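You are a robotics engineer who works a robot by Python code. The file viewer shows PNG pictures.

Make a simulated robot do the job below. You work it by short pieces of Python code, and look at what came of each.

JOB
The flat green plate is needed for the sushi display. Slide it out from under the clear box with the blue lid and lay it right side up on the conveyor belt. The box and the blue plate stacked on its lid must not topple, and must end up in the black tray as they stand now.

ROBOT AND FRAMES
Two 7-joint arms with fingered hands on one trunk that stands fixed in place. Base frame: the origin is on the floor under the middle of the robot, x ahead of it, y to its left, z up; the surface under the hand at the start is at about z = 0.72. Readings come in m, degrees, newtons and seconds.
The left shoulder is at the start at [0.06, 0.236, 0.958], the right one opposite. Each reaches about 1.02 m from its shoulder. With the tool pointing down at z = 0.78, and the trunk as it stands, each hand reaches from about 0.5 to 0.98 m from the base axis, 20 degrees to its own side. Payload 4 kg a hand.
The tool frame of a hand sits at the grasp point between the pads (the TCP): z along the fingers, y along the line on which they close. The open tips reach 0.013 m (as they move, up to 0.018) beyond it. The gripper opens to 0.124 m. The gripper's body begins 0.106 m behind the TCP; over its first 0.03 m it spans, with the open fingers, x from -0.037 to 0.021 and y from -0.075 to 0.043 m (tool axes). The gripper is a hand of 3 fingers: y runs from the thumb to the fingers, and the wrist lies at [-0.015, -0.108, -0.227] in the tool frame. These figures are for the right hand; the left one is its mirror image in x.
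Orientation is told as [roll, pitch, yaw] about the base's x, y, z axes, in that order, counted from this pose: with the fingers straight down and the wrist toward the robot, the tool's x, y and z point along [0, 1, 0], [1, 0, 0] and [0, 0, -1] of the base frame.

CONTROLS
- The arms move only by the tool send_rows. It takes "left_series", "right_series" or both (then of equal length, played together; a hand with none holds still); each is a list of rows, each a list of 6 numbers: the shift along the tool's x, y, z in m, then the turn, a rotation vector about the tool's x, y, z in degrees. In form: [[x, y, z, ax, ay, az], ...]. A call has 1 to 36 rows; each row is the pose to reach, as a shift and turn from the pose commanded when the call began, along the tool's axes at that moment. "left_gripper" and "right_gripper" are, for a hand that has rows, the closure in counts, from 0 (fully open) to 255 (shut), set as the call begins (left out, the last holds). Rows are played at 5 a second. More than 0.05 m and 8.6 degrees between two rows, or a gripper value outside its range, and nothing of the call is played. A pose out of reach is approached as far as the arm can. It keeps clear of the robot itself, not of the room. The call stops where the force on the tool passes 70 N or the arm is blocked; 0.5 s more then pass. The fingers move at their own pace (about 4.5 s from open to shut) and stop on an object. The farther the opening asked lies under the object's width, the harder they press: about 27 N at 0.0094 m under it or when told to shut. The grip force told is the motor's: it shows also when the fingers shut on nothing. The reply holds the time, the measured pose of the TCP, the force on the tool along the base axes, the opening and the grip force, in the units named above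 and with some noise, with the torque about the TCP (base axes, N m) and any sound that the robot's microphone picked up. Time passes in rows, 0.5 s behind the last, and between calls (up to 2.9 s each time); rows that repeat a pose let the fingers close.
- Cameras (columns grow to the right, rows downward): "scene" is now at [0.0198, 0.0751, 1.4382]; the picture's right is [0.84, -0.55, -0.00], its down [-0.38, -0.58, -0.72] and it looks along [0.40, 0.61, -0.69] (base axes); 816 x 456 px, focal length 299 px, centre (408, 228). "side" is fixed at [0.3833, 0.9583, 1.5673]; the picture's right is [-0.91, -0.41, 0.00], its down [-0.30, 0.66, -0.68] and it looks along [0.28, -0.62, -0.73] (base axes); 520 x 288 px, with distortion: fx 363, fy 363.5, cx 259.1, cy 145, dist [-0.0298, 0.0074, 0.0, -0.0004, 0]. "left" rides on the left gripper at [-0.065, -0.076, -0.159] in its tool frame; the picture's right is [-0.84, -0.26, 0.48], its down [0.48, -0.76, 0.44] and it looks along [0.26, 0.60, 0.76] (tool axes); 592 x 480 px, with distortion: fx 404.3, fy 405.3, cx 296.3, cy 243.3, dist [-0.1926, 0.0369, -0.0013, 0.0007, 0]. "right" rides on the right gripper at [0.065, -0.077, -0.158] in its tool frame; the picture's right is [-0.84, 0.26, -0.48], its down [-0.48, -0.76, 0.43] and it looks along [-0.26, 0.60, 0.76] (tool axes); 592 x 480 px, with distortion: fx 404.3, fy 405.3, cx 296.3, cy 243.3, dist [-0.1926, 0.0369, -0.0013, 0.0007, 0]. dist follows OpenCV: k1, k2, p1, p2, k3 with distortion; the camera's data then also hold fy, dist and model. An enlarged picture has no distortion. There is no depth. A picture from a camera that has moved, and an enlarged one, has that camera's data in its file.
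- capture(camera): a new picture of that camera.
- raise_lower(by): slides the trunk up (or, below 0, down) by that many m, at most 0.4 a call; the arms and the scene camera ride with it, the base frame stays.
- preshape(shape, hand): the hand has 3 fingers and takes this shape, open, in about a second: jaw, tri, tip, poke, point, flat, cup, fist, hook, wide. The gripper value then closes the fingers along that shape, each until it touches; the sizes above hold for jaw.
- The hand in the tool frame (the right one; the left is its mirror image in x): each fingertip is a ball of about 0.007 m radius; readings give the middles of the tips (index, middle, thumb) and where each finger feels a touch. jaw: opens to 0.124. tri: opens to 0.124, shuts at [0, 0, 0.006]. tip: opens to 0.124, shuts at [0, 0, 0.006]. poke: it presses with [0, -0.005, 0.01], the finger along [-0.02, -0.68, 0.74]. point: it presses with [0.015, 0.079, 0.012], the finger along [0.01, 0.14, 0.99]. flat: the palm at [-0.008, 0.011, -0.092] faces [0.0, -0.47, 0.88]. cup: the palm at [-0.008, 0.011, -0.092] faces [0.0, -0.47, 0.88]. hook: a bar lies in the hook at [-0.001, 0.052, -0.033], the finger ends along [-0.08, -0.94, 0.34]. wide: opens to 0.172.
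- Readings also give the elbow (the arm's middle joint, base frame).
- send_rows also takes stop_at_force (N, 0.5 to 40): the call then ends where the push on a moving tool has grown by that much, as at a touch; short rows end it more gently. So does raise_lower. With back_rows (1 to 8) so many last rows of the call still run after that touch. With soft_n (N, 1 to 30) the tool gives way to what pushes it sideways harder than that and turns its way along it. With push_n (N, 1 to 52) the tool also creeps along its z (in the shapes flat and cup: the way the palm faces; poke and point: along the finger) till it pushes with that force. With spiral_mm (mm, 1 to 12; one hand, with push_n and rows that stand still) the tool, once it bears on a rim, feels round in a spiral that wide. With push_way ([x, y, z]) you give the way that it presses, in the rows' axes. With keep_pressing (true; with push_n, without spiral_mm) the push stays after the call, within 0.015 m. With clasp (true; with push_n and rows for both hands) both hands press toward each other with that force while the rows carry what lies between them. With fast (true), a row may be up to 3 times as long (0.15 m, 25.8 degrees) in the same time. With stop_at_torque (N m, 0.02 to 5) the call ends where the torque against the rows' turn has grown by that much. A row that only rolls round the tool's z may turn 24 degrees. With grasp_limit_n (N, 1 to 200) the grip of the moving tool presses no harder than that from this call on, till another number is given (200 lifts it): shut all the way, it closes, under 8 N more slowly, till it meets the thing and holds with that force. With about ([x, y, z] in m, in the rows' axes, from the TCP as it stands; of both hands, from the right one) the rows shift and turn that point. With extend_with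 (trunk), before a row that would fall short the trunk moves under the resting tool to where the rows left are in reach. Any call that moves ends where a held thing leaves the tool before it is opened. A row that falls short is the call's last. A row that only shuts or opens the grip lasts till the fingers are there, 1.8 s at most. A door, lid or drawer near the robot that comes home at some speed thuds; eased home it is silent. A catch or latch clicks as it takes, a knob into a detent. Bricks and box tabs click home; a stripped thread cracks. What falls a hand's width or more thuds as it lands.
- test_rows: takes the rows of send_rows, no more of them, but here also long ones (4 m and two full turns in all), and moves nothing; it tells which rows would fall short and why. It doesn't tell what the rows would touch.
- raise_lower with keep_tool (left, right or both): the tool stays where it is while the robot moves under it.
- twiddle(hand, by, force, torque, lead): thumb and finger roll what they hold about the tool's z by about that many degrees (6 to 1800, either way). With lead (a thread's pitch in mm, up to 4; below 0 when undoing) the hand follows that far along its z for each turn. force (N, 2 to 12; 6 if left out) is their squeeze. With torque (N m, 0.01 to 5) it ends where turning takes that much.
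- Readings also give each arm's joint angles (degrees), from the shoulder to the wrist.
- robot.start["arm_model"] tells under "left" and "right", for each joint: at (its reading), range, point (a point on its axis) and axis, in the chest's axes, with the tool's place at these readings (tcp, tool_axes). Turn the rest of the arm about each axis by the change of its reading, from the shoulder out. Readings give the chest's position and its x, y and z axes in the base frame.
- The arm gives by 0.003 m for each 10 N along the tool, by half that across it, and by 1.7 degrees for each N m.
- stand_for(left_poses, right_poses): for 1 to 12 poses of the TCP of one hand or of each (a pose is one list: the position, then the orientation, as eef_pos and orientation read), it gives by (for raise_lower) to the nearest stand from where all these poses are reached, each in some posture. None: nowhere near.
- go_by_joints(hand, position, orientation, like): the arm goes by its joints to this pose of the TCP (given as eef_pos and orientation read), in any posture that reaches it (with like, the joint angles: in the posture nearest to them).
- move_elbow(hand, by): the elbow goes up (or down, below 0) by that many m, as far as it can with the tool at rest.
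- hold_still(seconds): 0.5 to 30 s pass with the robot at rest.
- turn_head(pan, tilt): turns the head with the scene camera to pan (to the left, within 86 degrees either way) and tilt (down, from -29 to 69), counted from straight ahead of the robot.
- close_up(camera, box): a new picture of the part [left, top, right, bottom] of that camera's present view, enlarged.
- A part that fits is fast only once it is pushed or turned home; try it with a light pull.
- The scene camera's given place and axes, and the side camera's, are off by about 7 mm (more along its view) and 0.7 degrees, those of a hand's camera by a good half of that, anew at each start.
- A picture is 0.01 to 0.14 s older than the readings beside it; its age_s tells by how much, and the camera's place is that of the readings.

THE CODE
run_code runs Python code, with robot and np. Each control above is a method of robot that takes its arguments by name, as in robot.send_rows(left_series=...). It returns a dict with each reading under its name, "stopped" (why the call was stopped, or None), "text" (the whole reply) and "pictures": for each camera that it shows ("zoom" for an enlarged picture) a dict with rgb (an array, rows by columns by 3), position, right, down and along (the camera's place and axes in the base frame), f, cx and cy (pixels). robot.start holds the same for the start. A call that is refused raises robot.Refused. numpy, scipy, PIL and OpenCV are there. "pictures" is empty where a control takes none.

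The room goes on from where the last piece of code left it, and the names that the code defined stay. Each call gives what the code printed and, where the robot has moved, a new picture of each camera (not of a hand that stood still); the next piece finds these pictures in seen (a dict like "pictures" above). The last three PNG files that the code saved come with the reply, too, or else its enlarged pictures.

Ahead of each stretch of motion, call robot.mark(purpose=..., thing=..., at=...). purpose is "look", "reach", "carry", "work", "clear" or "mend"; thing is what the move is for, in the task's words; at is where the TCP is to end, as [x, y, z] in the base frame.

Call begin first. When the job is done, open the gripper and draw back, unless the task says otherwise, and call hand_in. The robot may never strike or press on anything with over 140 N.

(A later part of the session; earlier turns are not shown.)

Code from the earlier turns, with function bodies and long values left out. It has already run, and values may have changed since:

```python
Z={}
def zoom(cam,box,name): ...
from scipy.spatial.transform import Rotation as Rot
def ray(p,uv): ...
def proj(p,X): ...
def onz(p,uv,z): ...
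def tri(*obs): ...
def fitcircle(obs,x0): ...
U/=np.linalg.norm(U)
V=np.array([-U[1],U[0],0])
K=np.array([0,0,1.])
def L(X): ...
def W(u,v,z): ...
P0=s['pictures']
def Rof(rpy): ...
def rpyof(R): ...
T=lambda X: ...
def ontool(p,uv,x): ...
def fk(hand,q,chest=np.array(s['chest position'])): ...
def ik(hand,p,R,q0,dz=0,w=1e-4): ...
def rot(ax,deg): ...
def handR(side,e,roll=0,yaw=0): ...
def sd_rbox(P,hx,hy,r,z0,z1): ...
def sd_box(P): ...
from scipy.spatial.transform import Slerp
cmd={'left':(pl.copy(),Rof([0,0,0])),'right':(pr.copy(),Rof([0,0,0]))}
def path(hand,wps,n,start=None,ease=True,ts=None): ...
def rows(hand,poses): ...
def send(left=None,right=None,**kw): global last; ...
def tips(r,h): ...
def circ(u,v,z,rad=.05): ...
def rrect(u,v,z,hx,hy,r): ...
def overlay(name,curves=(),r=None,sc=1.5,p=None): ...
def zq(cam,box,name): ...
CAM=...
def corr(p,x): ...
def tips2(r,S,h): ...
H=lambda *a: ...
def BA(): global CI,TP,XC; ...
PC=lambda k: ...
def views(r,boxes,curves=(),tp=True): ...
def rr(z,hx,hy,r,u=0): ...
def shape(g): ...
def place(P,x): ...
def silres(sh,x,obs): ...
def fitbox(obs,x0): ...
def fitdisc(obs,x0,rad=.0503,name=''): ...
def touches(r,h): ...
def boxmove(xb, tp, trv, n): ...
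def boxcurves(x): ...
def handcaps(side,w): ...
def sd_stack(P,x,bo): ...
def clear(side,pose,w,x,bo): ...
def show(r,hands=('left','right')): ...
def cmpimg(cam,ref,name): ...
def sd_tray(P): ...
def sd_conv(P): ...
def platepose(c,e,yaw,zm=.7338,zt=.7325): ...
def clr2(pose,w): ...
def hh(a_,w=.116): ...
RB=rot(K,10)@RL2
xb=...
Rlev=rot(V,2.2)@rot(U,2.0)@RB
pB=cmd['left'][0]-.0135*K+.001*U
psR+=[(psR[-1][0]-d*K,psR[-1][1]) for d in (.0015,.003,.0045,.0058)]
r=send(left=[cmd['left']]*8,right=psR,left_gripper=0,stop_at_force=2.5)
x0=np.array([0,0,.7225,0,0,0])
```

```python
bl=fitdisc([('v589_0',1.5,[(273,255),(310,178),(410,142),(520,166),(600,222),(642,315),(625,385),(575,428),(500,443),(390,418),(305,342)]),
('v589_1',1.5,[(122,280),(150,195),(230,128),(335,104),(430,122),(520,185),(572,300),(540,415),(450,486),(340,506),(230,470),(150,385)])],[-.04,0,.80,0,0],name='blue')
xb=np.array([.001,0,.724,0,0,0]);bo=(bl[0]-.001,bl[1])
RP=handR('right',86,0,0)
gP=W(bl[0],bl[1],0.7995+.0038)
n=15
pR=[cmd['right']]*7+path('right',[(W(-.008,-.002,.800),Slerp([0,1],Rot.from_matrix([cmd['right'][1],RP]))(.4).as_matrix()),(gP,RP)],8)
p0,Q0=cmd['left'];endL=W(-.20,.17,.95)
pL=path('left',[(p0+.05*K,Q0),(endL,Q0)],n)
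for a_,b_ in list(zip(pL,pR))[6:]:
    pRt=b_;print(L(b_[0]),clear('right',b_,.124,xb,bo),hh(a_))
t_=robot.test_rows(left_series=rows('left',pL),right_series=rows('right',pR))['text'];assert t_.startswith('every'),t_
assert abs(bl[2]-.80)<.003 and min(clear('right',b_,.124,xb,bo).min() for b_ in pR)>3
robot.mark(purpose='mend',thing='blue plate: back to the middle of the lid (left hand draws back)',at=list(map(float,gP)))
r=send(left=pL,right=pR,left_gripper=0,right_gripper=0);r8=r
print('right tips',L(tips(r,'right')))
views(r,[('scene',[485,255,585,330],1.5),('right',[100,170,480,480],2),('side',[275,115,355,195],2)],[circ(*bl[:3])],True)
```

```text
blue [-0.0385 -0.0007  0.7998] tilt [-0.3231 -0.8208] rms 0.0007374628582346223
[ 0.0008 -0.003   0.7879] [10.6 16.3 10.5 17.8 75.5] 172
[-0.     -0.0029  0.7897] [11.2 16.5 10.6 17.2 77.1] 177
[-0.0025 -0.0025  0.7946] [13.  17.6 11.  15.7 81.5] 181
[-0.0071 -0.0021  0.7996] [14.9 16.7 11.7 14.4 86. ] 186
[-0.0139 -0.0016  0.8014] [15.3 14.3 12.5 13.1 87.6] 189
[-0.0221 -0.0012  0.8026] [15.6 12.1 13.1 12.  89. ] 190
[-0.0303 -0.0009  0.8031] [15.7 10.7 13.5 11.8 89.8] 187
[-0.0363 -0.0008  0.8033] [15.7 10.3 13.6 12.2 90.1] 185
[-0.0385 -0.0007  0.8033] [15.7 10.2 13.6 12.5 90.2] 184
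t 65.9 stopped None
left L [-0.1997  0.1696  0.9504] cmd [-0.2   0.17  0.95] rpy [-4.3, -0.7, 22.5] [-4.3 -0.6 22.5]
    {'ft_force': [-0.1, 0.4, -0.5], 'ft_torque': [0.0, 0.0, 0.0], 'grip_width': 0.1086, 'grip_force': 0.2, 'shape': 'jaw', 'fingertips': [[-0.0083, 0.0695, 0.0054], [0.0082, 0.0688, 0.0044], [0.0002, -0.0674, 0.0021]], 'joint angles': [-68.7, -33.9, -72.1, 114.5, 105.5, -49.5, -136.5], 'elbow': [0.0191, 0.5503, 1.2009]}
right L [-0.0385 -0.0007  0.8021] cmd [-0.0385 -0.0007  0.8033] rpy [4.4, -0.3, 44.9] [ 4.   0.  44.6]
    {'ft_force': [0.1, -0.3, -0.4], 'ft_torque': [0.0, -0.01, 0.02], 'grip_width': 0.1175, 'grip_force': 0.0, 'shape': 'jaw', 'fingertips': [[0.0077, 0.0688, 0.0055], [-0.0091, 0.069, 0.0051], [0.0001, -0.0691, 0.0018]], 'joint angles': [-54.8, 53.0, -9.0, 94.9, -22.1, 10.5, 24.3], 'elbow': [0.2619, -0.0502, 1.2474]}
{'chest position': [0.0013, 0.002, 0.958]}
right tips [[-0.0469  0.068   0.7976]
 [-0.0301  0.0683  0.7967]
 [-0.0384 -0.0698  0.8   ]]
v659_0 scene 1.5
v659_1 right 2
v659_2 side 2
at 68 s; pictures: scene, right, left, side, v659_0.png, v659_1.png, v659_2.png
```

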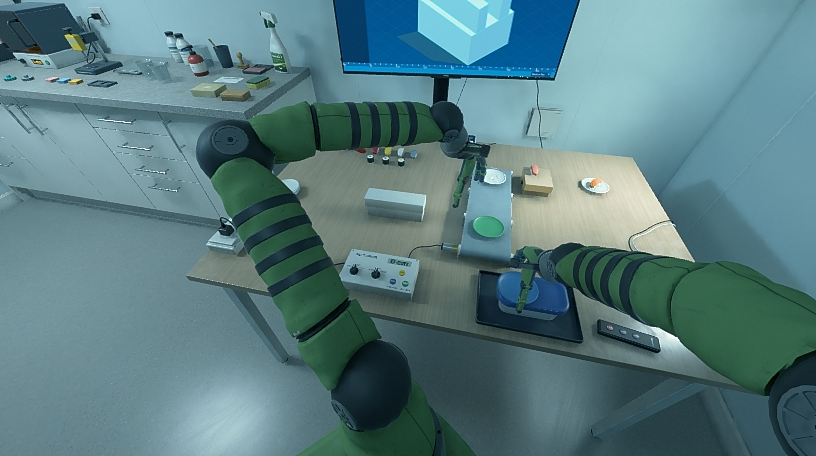

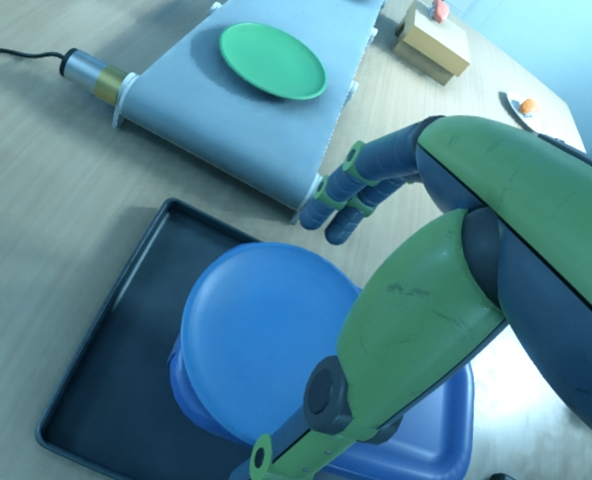

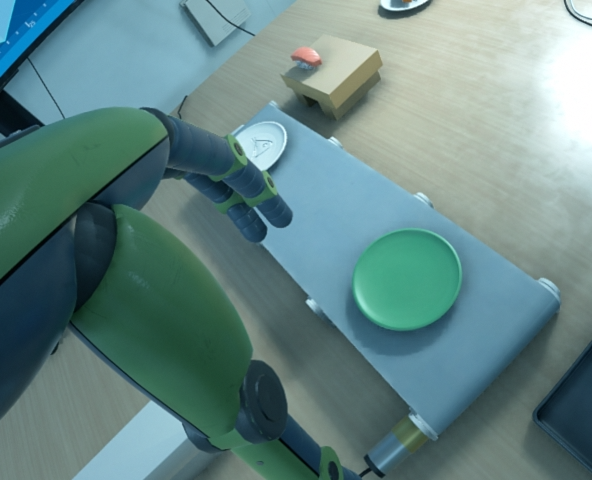

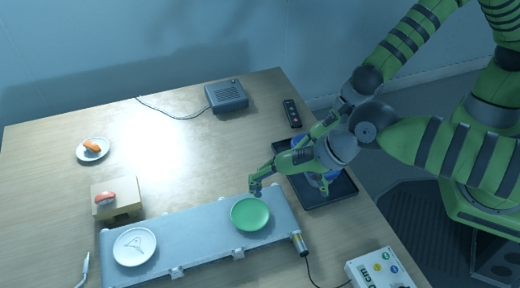

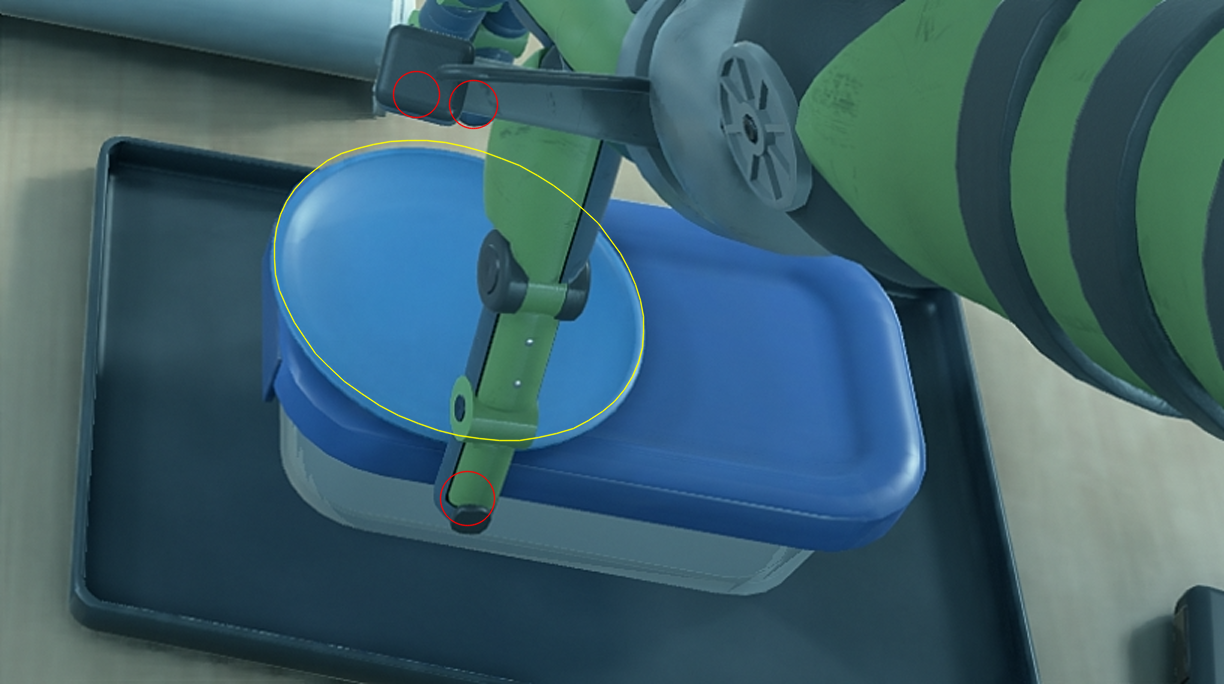

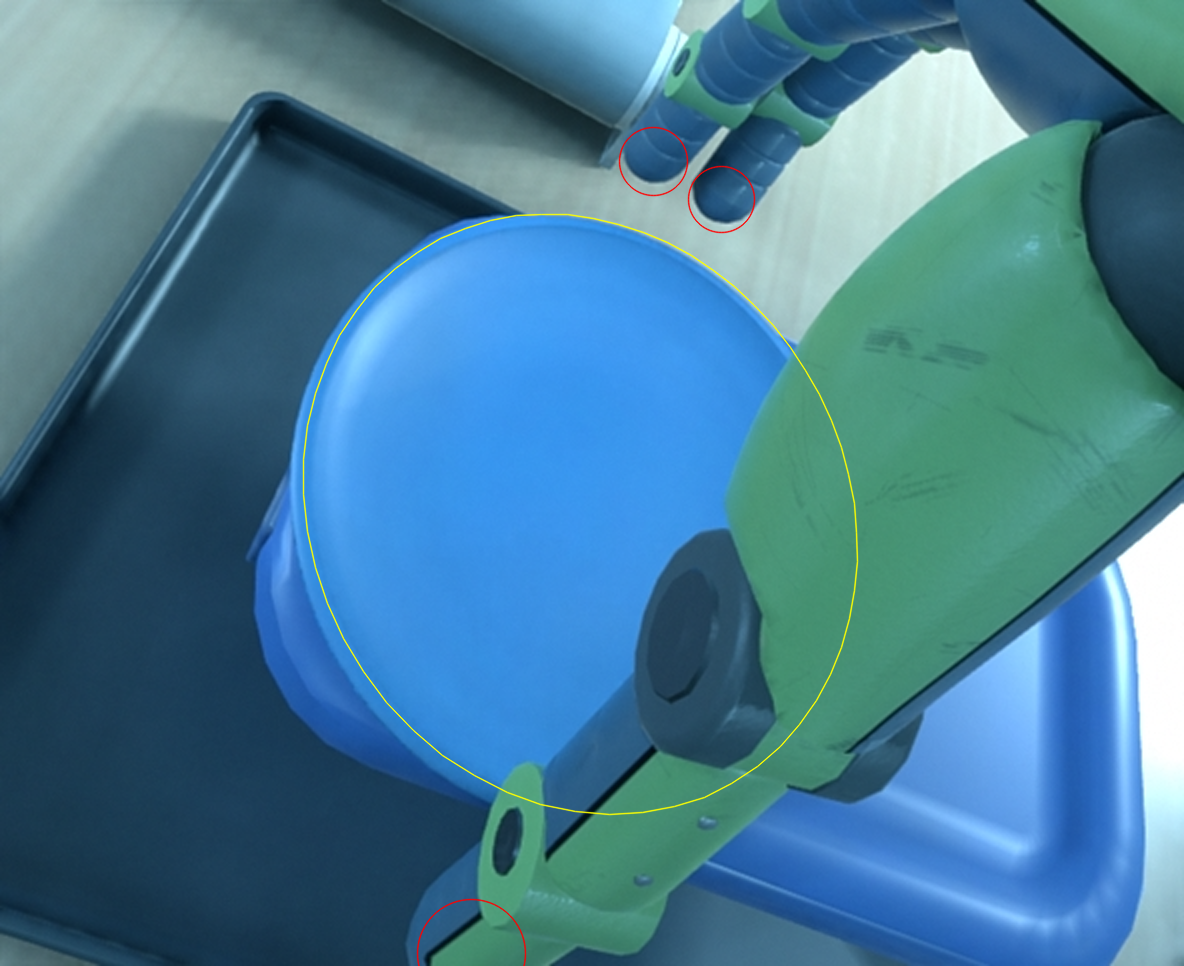

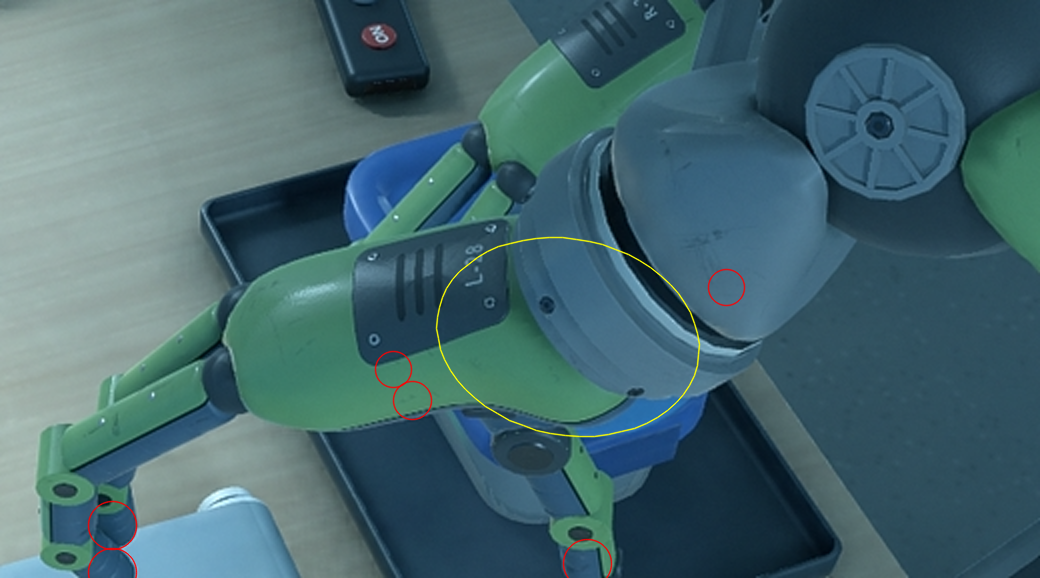

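```python
gP2=cmd['right'][0]-.0018*V+.0005*K
r=send(right=[(gP2,RP)]*7,right_gripper=62,grasp_limit_n=6)
print('right tips',L(tips(r,'right')))
if 'right_touch' in r: print('touch',touches(r,'right'))
refP=np.asarray(robot.capture(camera='right')['pictures']['right']['rgb'])
views(r,[('scene',[485,255,585,330],1.5),('right',[100,170,480,480],2)],boxcurves(np.array([.001,-.001,.723,0,0,0]))[:2],True)
```

```text
t 72.2 stopped None
left L [-0.1999  0.1698  0.9503] cmd [-0.2   0.17  0.95] rpy [-4.3, -0.6, 22.5] [-4.3 -0.6 22.5]
    {'ft_force': [0.2, 0.0, 0.0], 'mean force': [0.02, 0.01, -0.14], 'ft_torque': [0.02, -0.03, 0.02], 'grip_width': 0.1086, 'grip_force': 0.1, 'shape': 'jaw', 'fingertips': [[-0.0083, 0.0695, 0.0054], [0.0082, 0.0688, 0.0044], [0.0002, -0.0674, 0.0021]], 'joint angles': [-68.8, -33.9, -72.1, 114.4, 105.5, -49.6, -136.6], 'elbow': [0.0191, 0.5503, 1.2009]}
right L [-0.0401 -0.0037  0.8015] cmd [-0.0385 -0.0025  0.8038] rpy [4.4, -0.3, 44.8] [ 4.   0.  44.6]
    {'ft_force': [-0.3, 0.5, 0.7], 'mean force': [-0.05, -0.07, 0.13], 'ft_torque': [0.01, 0.02, 0.02], 'grip_width': 0.0953, 'grip_force': 3.9, 'shape': 'jaw', 'fingertips': [[0.0076, 0.0549, 0.0053], [-0.01, 0.0538, 0.0044], [0.0002, -0.0551, 0.0043]], 'touch': [[0.0083, 0.0489, 0.0052], [-0.0089, 0.049, 0.0048], [0.0, -0.0483, 0.0012]], 'joint angles': [-55.0, 52.9, -9.1, 95.4, -22.1, 10.3, 24.4], 'elbow': [0.2603, -0.0458, 1.2504]}
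{'chest position': [0.0013, 0.002, 0.958]}
right tips [[-0.0483  0.0512  0.7971]
 [-0.0306  0.0502  0.7966]
 [-0.0405 -0.0587  0.7969]]
touch [[-0.0489  0.0452  0.7972]
 [-0.0318  0.0454  0.7963]
 [-0.0401 -0.052   0.8001]]
v722_0 scene 1.5
v722_1 right 2
at 74 s; pictures: scene, right, side, v722_0.png, v722_1.png
```

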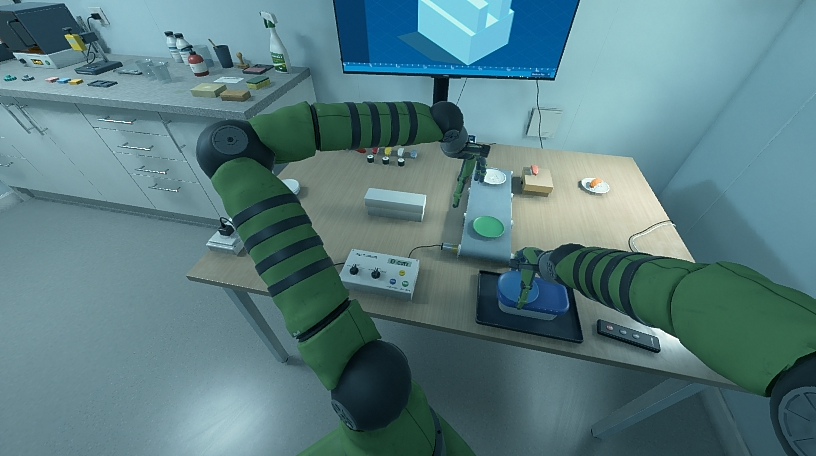

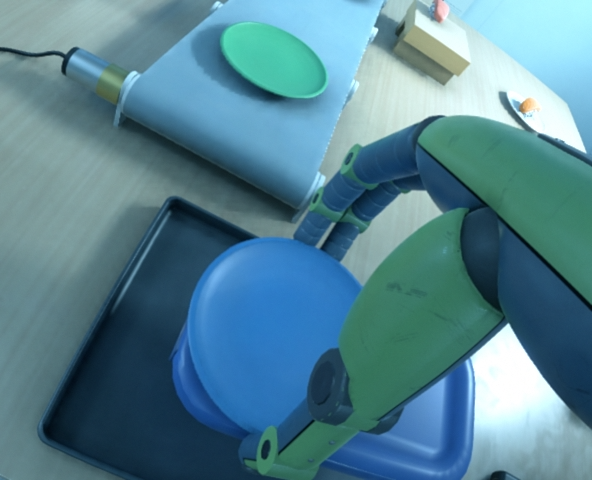

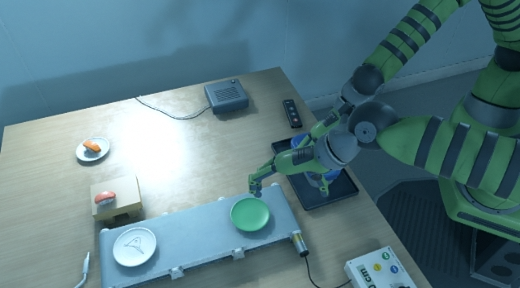

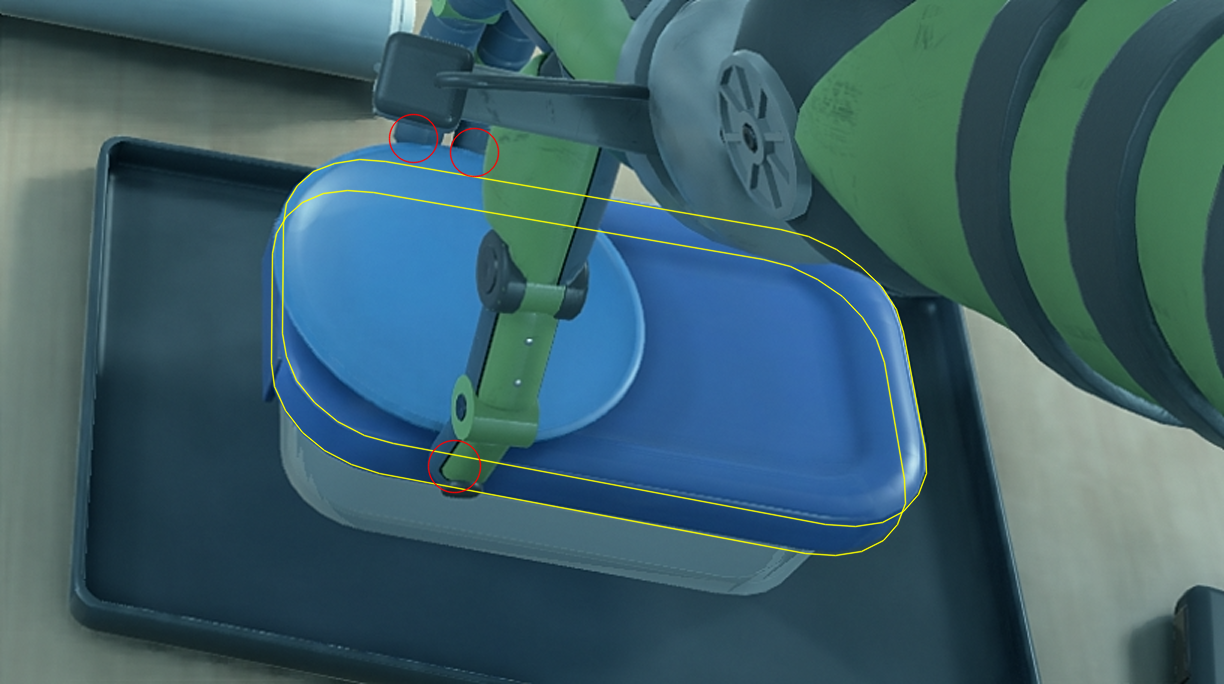

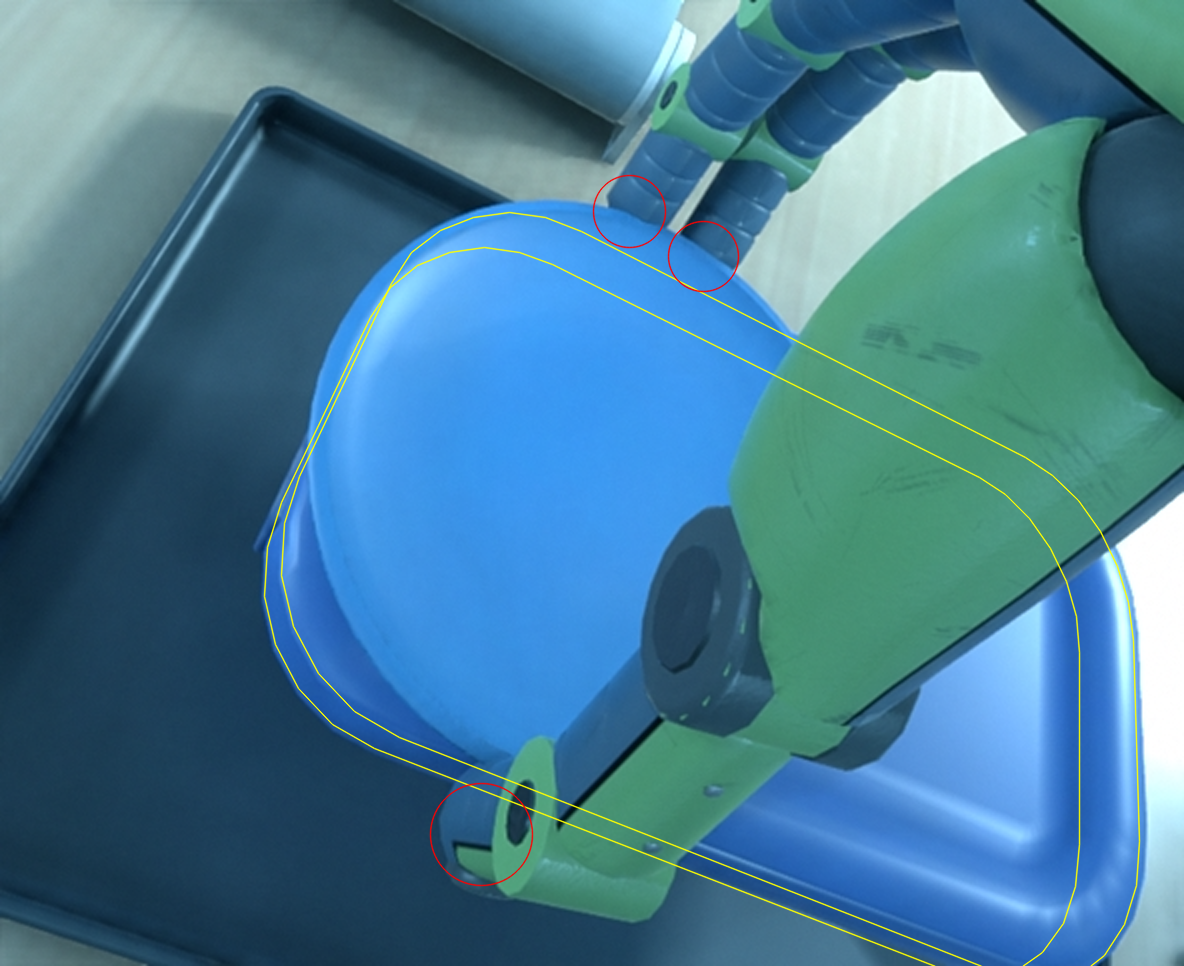

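```python
eP=gP2+.037*U+.0005*K
robot.mark(purpose='mend',thing='blue plate: back to the middle of the lid',at=list(map(float,eP)))
r=send(right=path('right',[(gP2+.005*U+.0025*K,RP),(gP2+.03*U+.0025*K,RP),(eP,RP)],10))
views(r,[('scene',[485,255,585,330],1.5),('right',[80,150,480,480],2)],boxcurves(np.array([.0005,-.0005,.723,0,0,0]))[:1]+[circ(.0005,-.0005,.7992)],False)
```

```text
t 76.9 stopped None
left L [-0.1999  0.1698  0.9503] cmd [-0.2   0.17  0.95] rpy [-4.3, -0.6, 22.5] [-4.3 -0.6 22.5]
    {'ft_force': [0.0, 0.6, 0.3], 'ft_torque': [-0.01, -0.02, -0.01], 'grip_width': 0.1086, 'grip_force': 0.1, 'shape': 'jaw', 'fingertips': [[-0.0083, 0.0695, 0.0054], [0.0082, 0.0688, 0.0044], [0.0002, -0.0674, 0.0021]], 'joint angles': [-68.8, -33.9, -72.1, 114.4, 105.5, -49.6, -136.6], 'elbow': [0.0191, 0.5503, 1.2009]}
right L [-0.0024 -0.0019  0.8011] cmd [-0.0015 -0.0025  0.8043] rpy [4.4, -0.3, 44.8] [ 4.   0.  44.6]
    {'ft_force': [0.0, -0.4, 0.4], 'ft_torque': [-0.02, 0.0, 0.0], 'grip_width': 0.0954, 'grip_force': 3.9, 'shape': 'jaw', 'fingertips': [[0.0076, 0.0549, 0.0053], [-0.0082, 0.0545, 0.0052], [-0.0009, -0.0545, 0.0052]], 'touch': [[0.0079, 0.0497, 0.0046], [-0.0091, 0.049, 0.0039], [-0.0008, -0.0487, 0.0012]], 'joint angles': [-49.8, 51.5, -6.9, 95.7, -23.0, 10.5, 21.0], 'elbow': [0.2801, -0.0724, 1.2461]}
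{'chest position': [0.0014, 0.0019, 0.958]}
v769_0 scene 1.5
v769_1 right 2
at 78 s; pictures: scene, right, side, v769_0.png, v769_1.png
```

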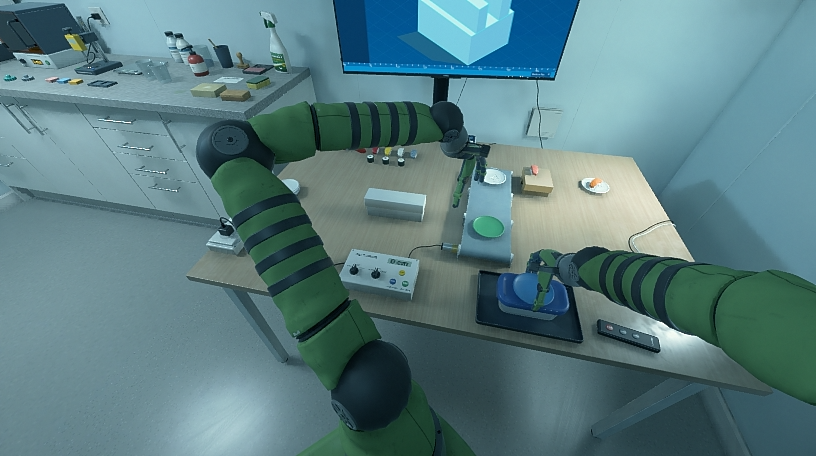

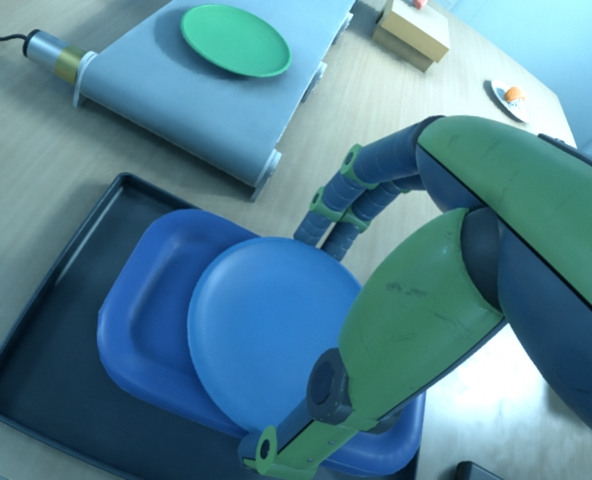

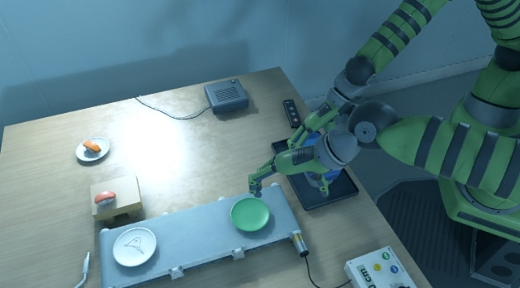

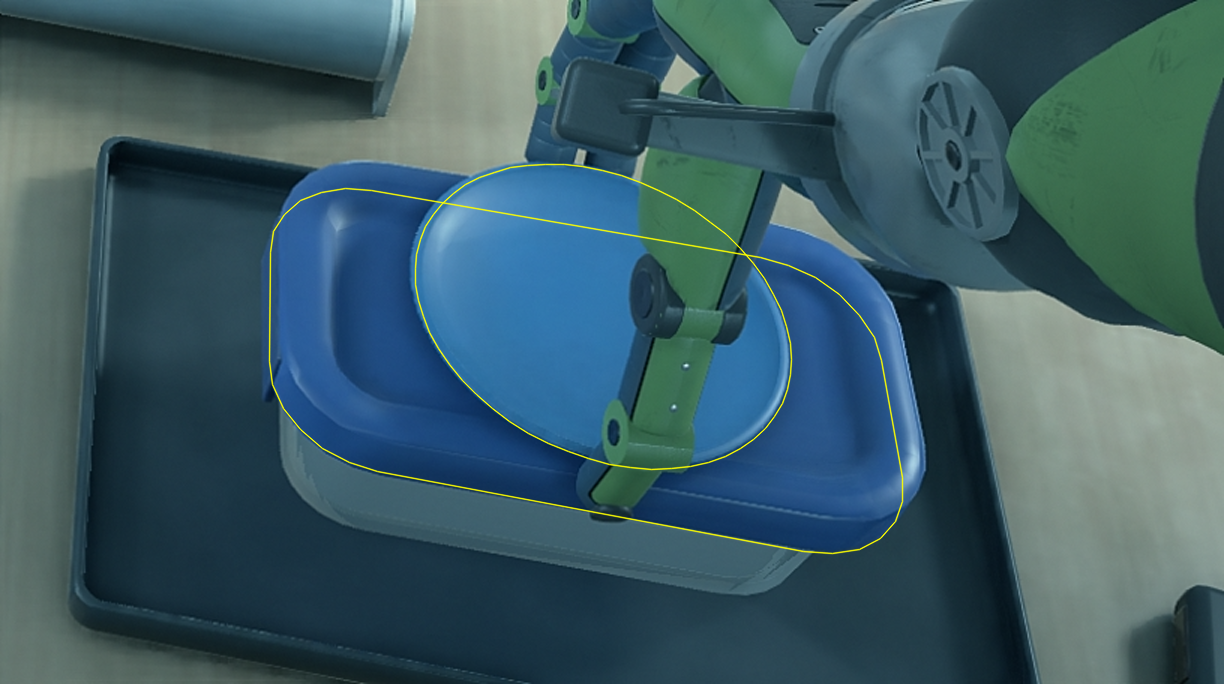

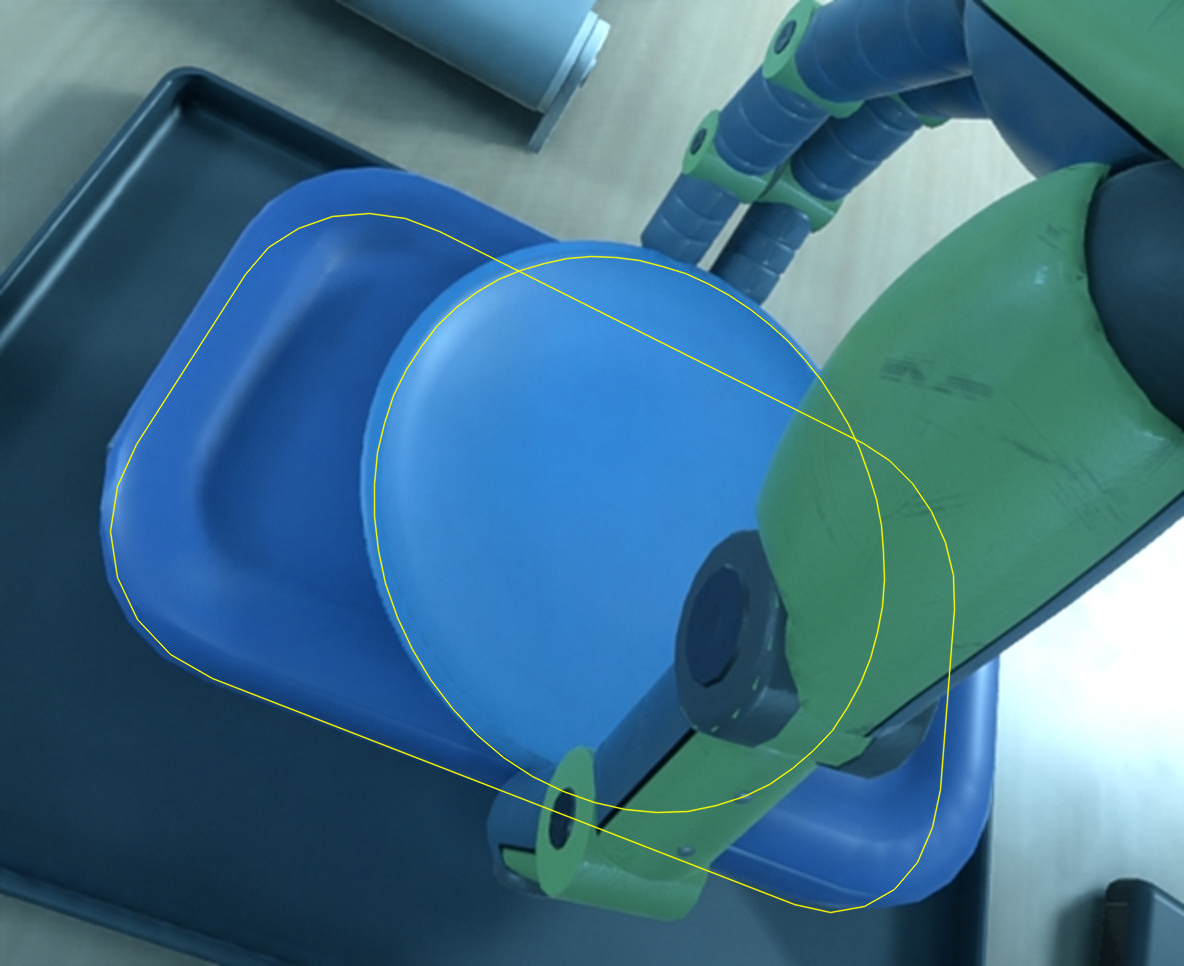

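```python
p0=cmd['right'][0];endR=W(.13,-.06,.95)
pR=[cmd['right']]*7+path('right',[(p0+.05*K,RP),(endR,RP)],12)
t_=robot.test_rows(right_series=rows('right',pR))['text'];assert t_.startswith('every'),t_
robot.mark(purpose='clear',thing='blue plate on the box',at=list(map(float,endR)))
r=send(right=pR,right_gripper=0)
views(r,[('scene',[440,200,610,350],1.5),('left',[200,90,592,460],1.5)],[],False)
_=cmpimg('scene',np.asarray(P0['scene']['rgb']),'cmp')
```

```text
t 86.0 stopped None
left L [-0.2     0.1699  0.9503] cmd [-0.2   0.17  0.95] rpy [-4.3, -0.6, 22.5] [-4.3 -0.6 22.5]
    {'ft_force': [0.0, -0.6, 0.1], 'ft_torque': [-0.02, -0.01, -0.02], 'grip_width': 0.1086, 'grip_force': 0.1, 'shape': 'jaw', 'fingertips': [[-0.0083, 0.0695, 0.0054], [0.0082, 0.0688, 0.0044], [0.0002, -0.0674, 0.0021]], 'joint angles': [-68.8, -34.0, -72.2, 114.4, 105.5, -49.5, -136.7], 'elbow': [0.0191, 0.5503, 1.2009]}
right L [ 0.1299 -0.0596  0.9465] cmd [ 0.13 -0.06  0.95] rpy [4.4, -0.3, 44.8] [ 4.   0.  44.6]
    {'ft_force': [0.2, -0.1, -0.7], 'ft_torque': [-0.01, -0.04, 0.0], 'grip_width': 0.1185, 'grip_force': 0.3, 'shape': 'jaw', 'fingertips': [[0.0082, 0.0684, 0.0051], [-0.0082, 0.0696, 0.0046], [0.0, -0.0685, 0.0019]], 'joint angles': [-31.0, 32.8, 6.0, 96.4, -17.9, 27.3, 2.1], 'elbow': [0.2705, -0.2193, 1.2945]}
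{'chest position': [0.0014, 0.0015, 0.958]}
v860_0 scene 1.5
v860_1 left 1.5
at 88 s; pictures: scene, right, side, v860_0.png, v860_1.png, cmp.png
```

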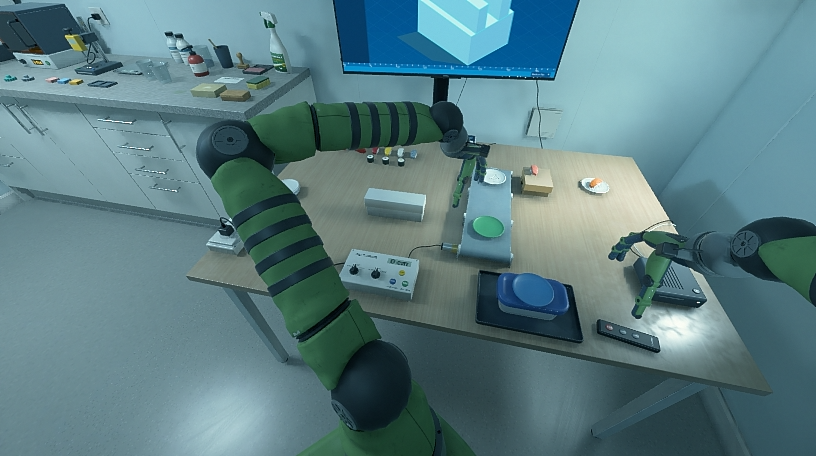

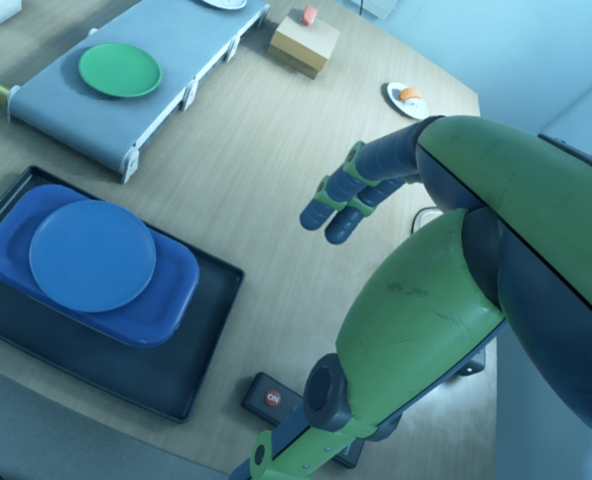

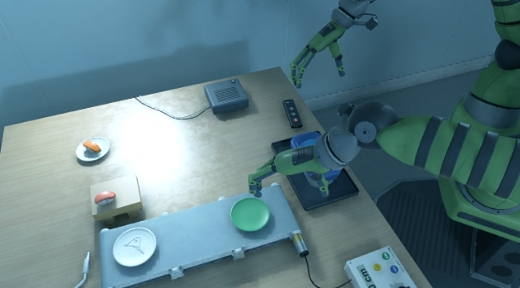

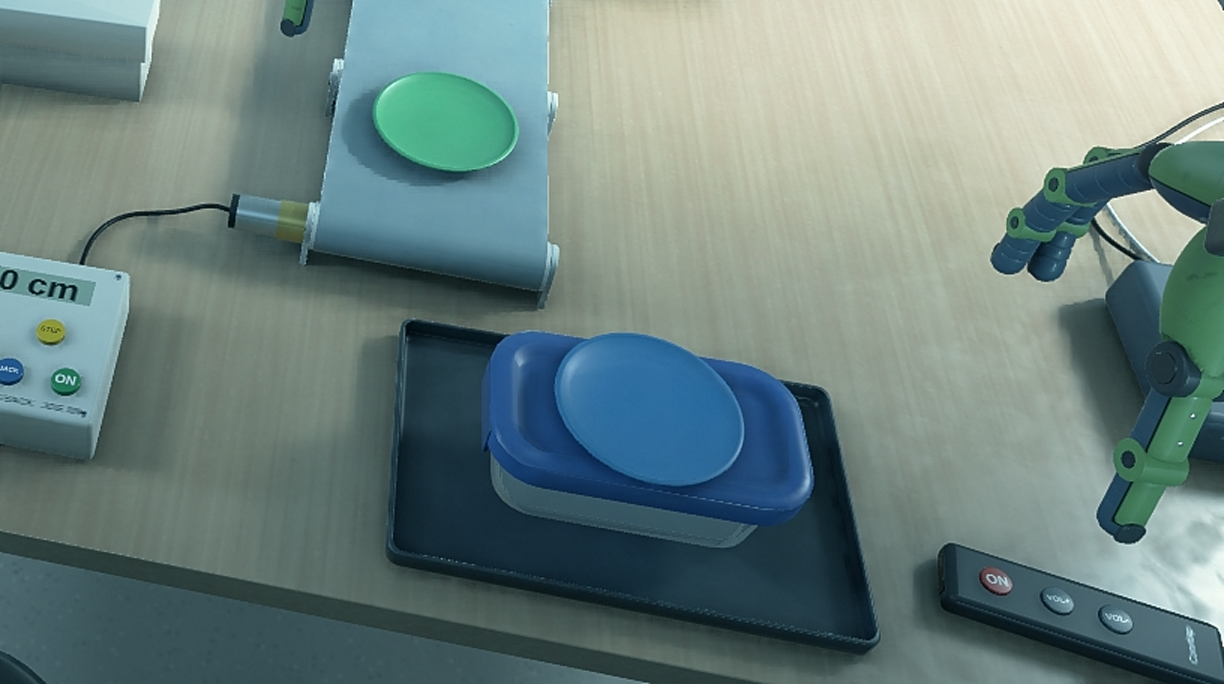

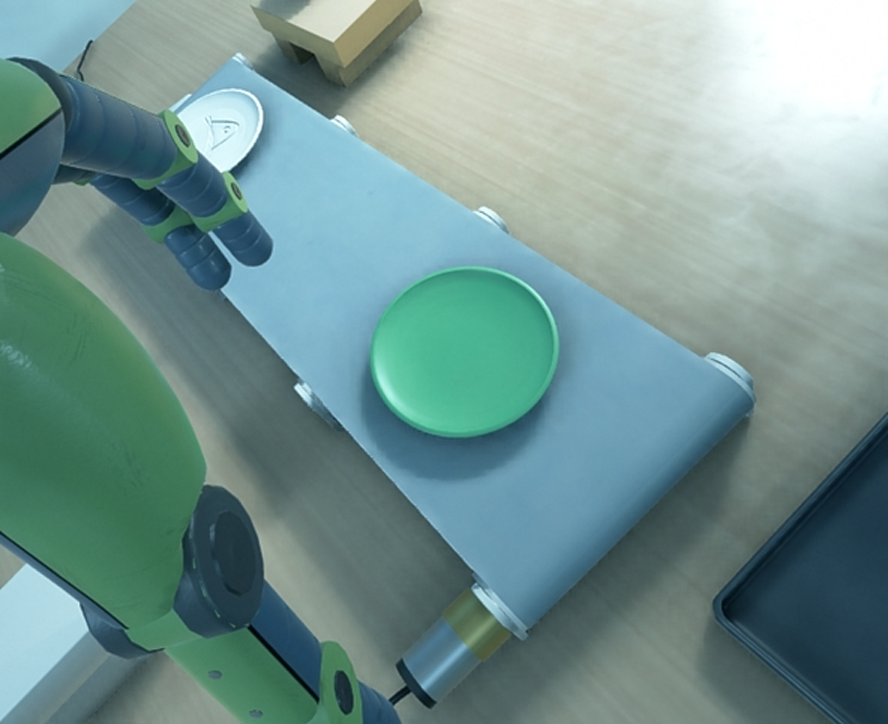

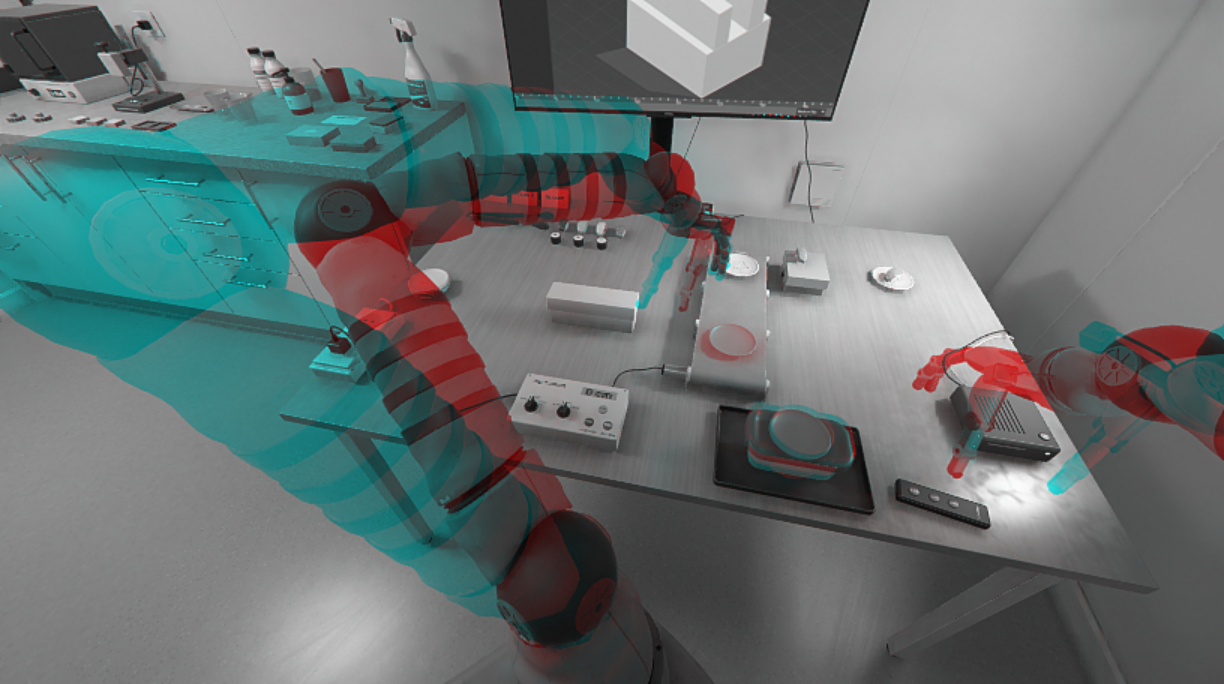

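Request:
hand_in()

```text
Handed in.
```

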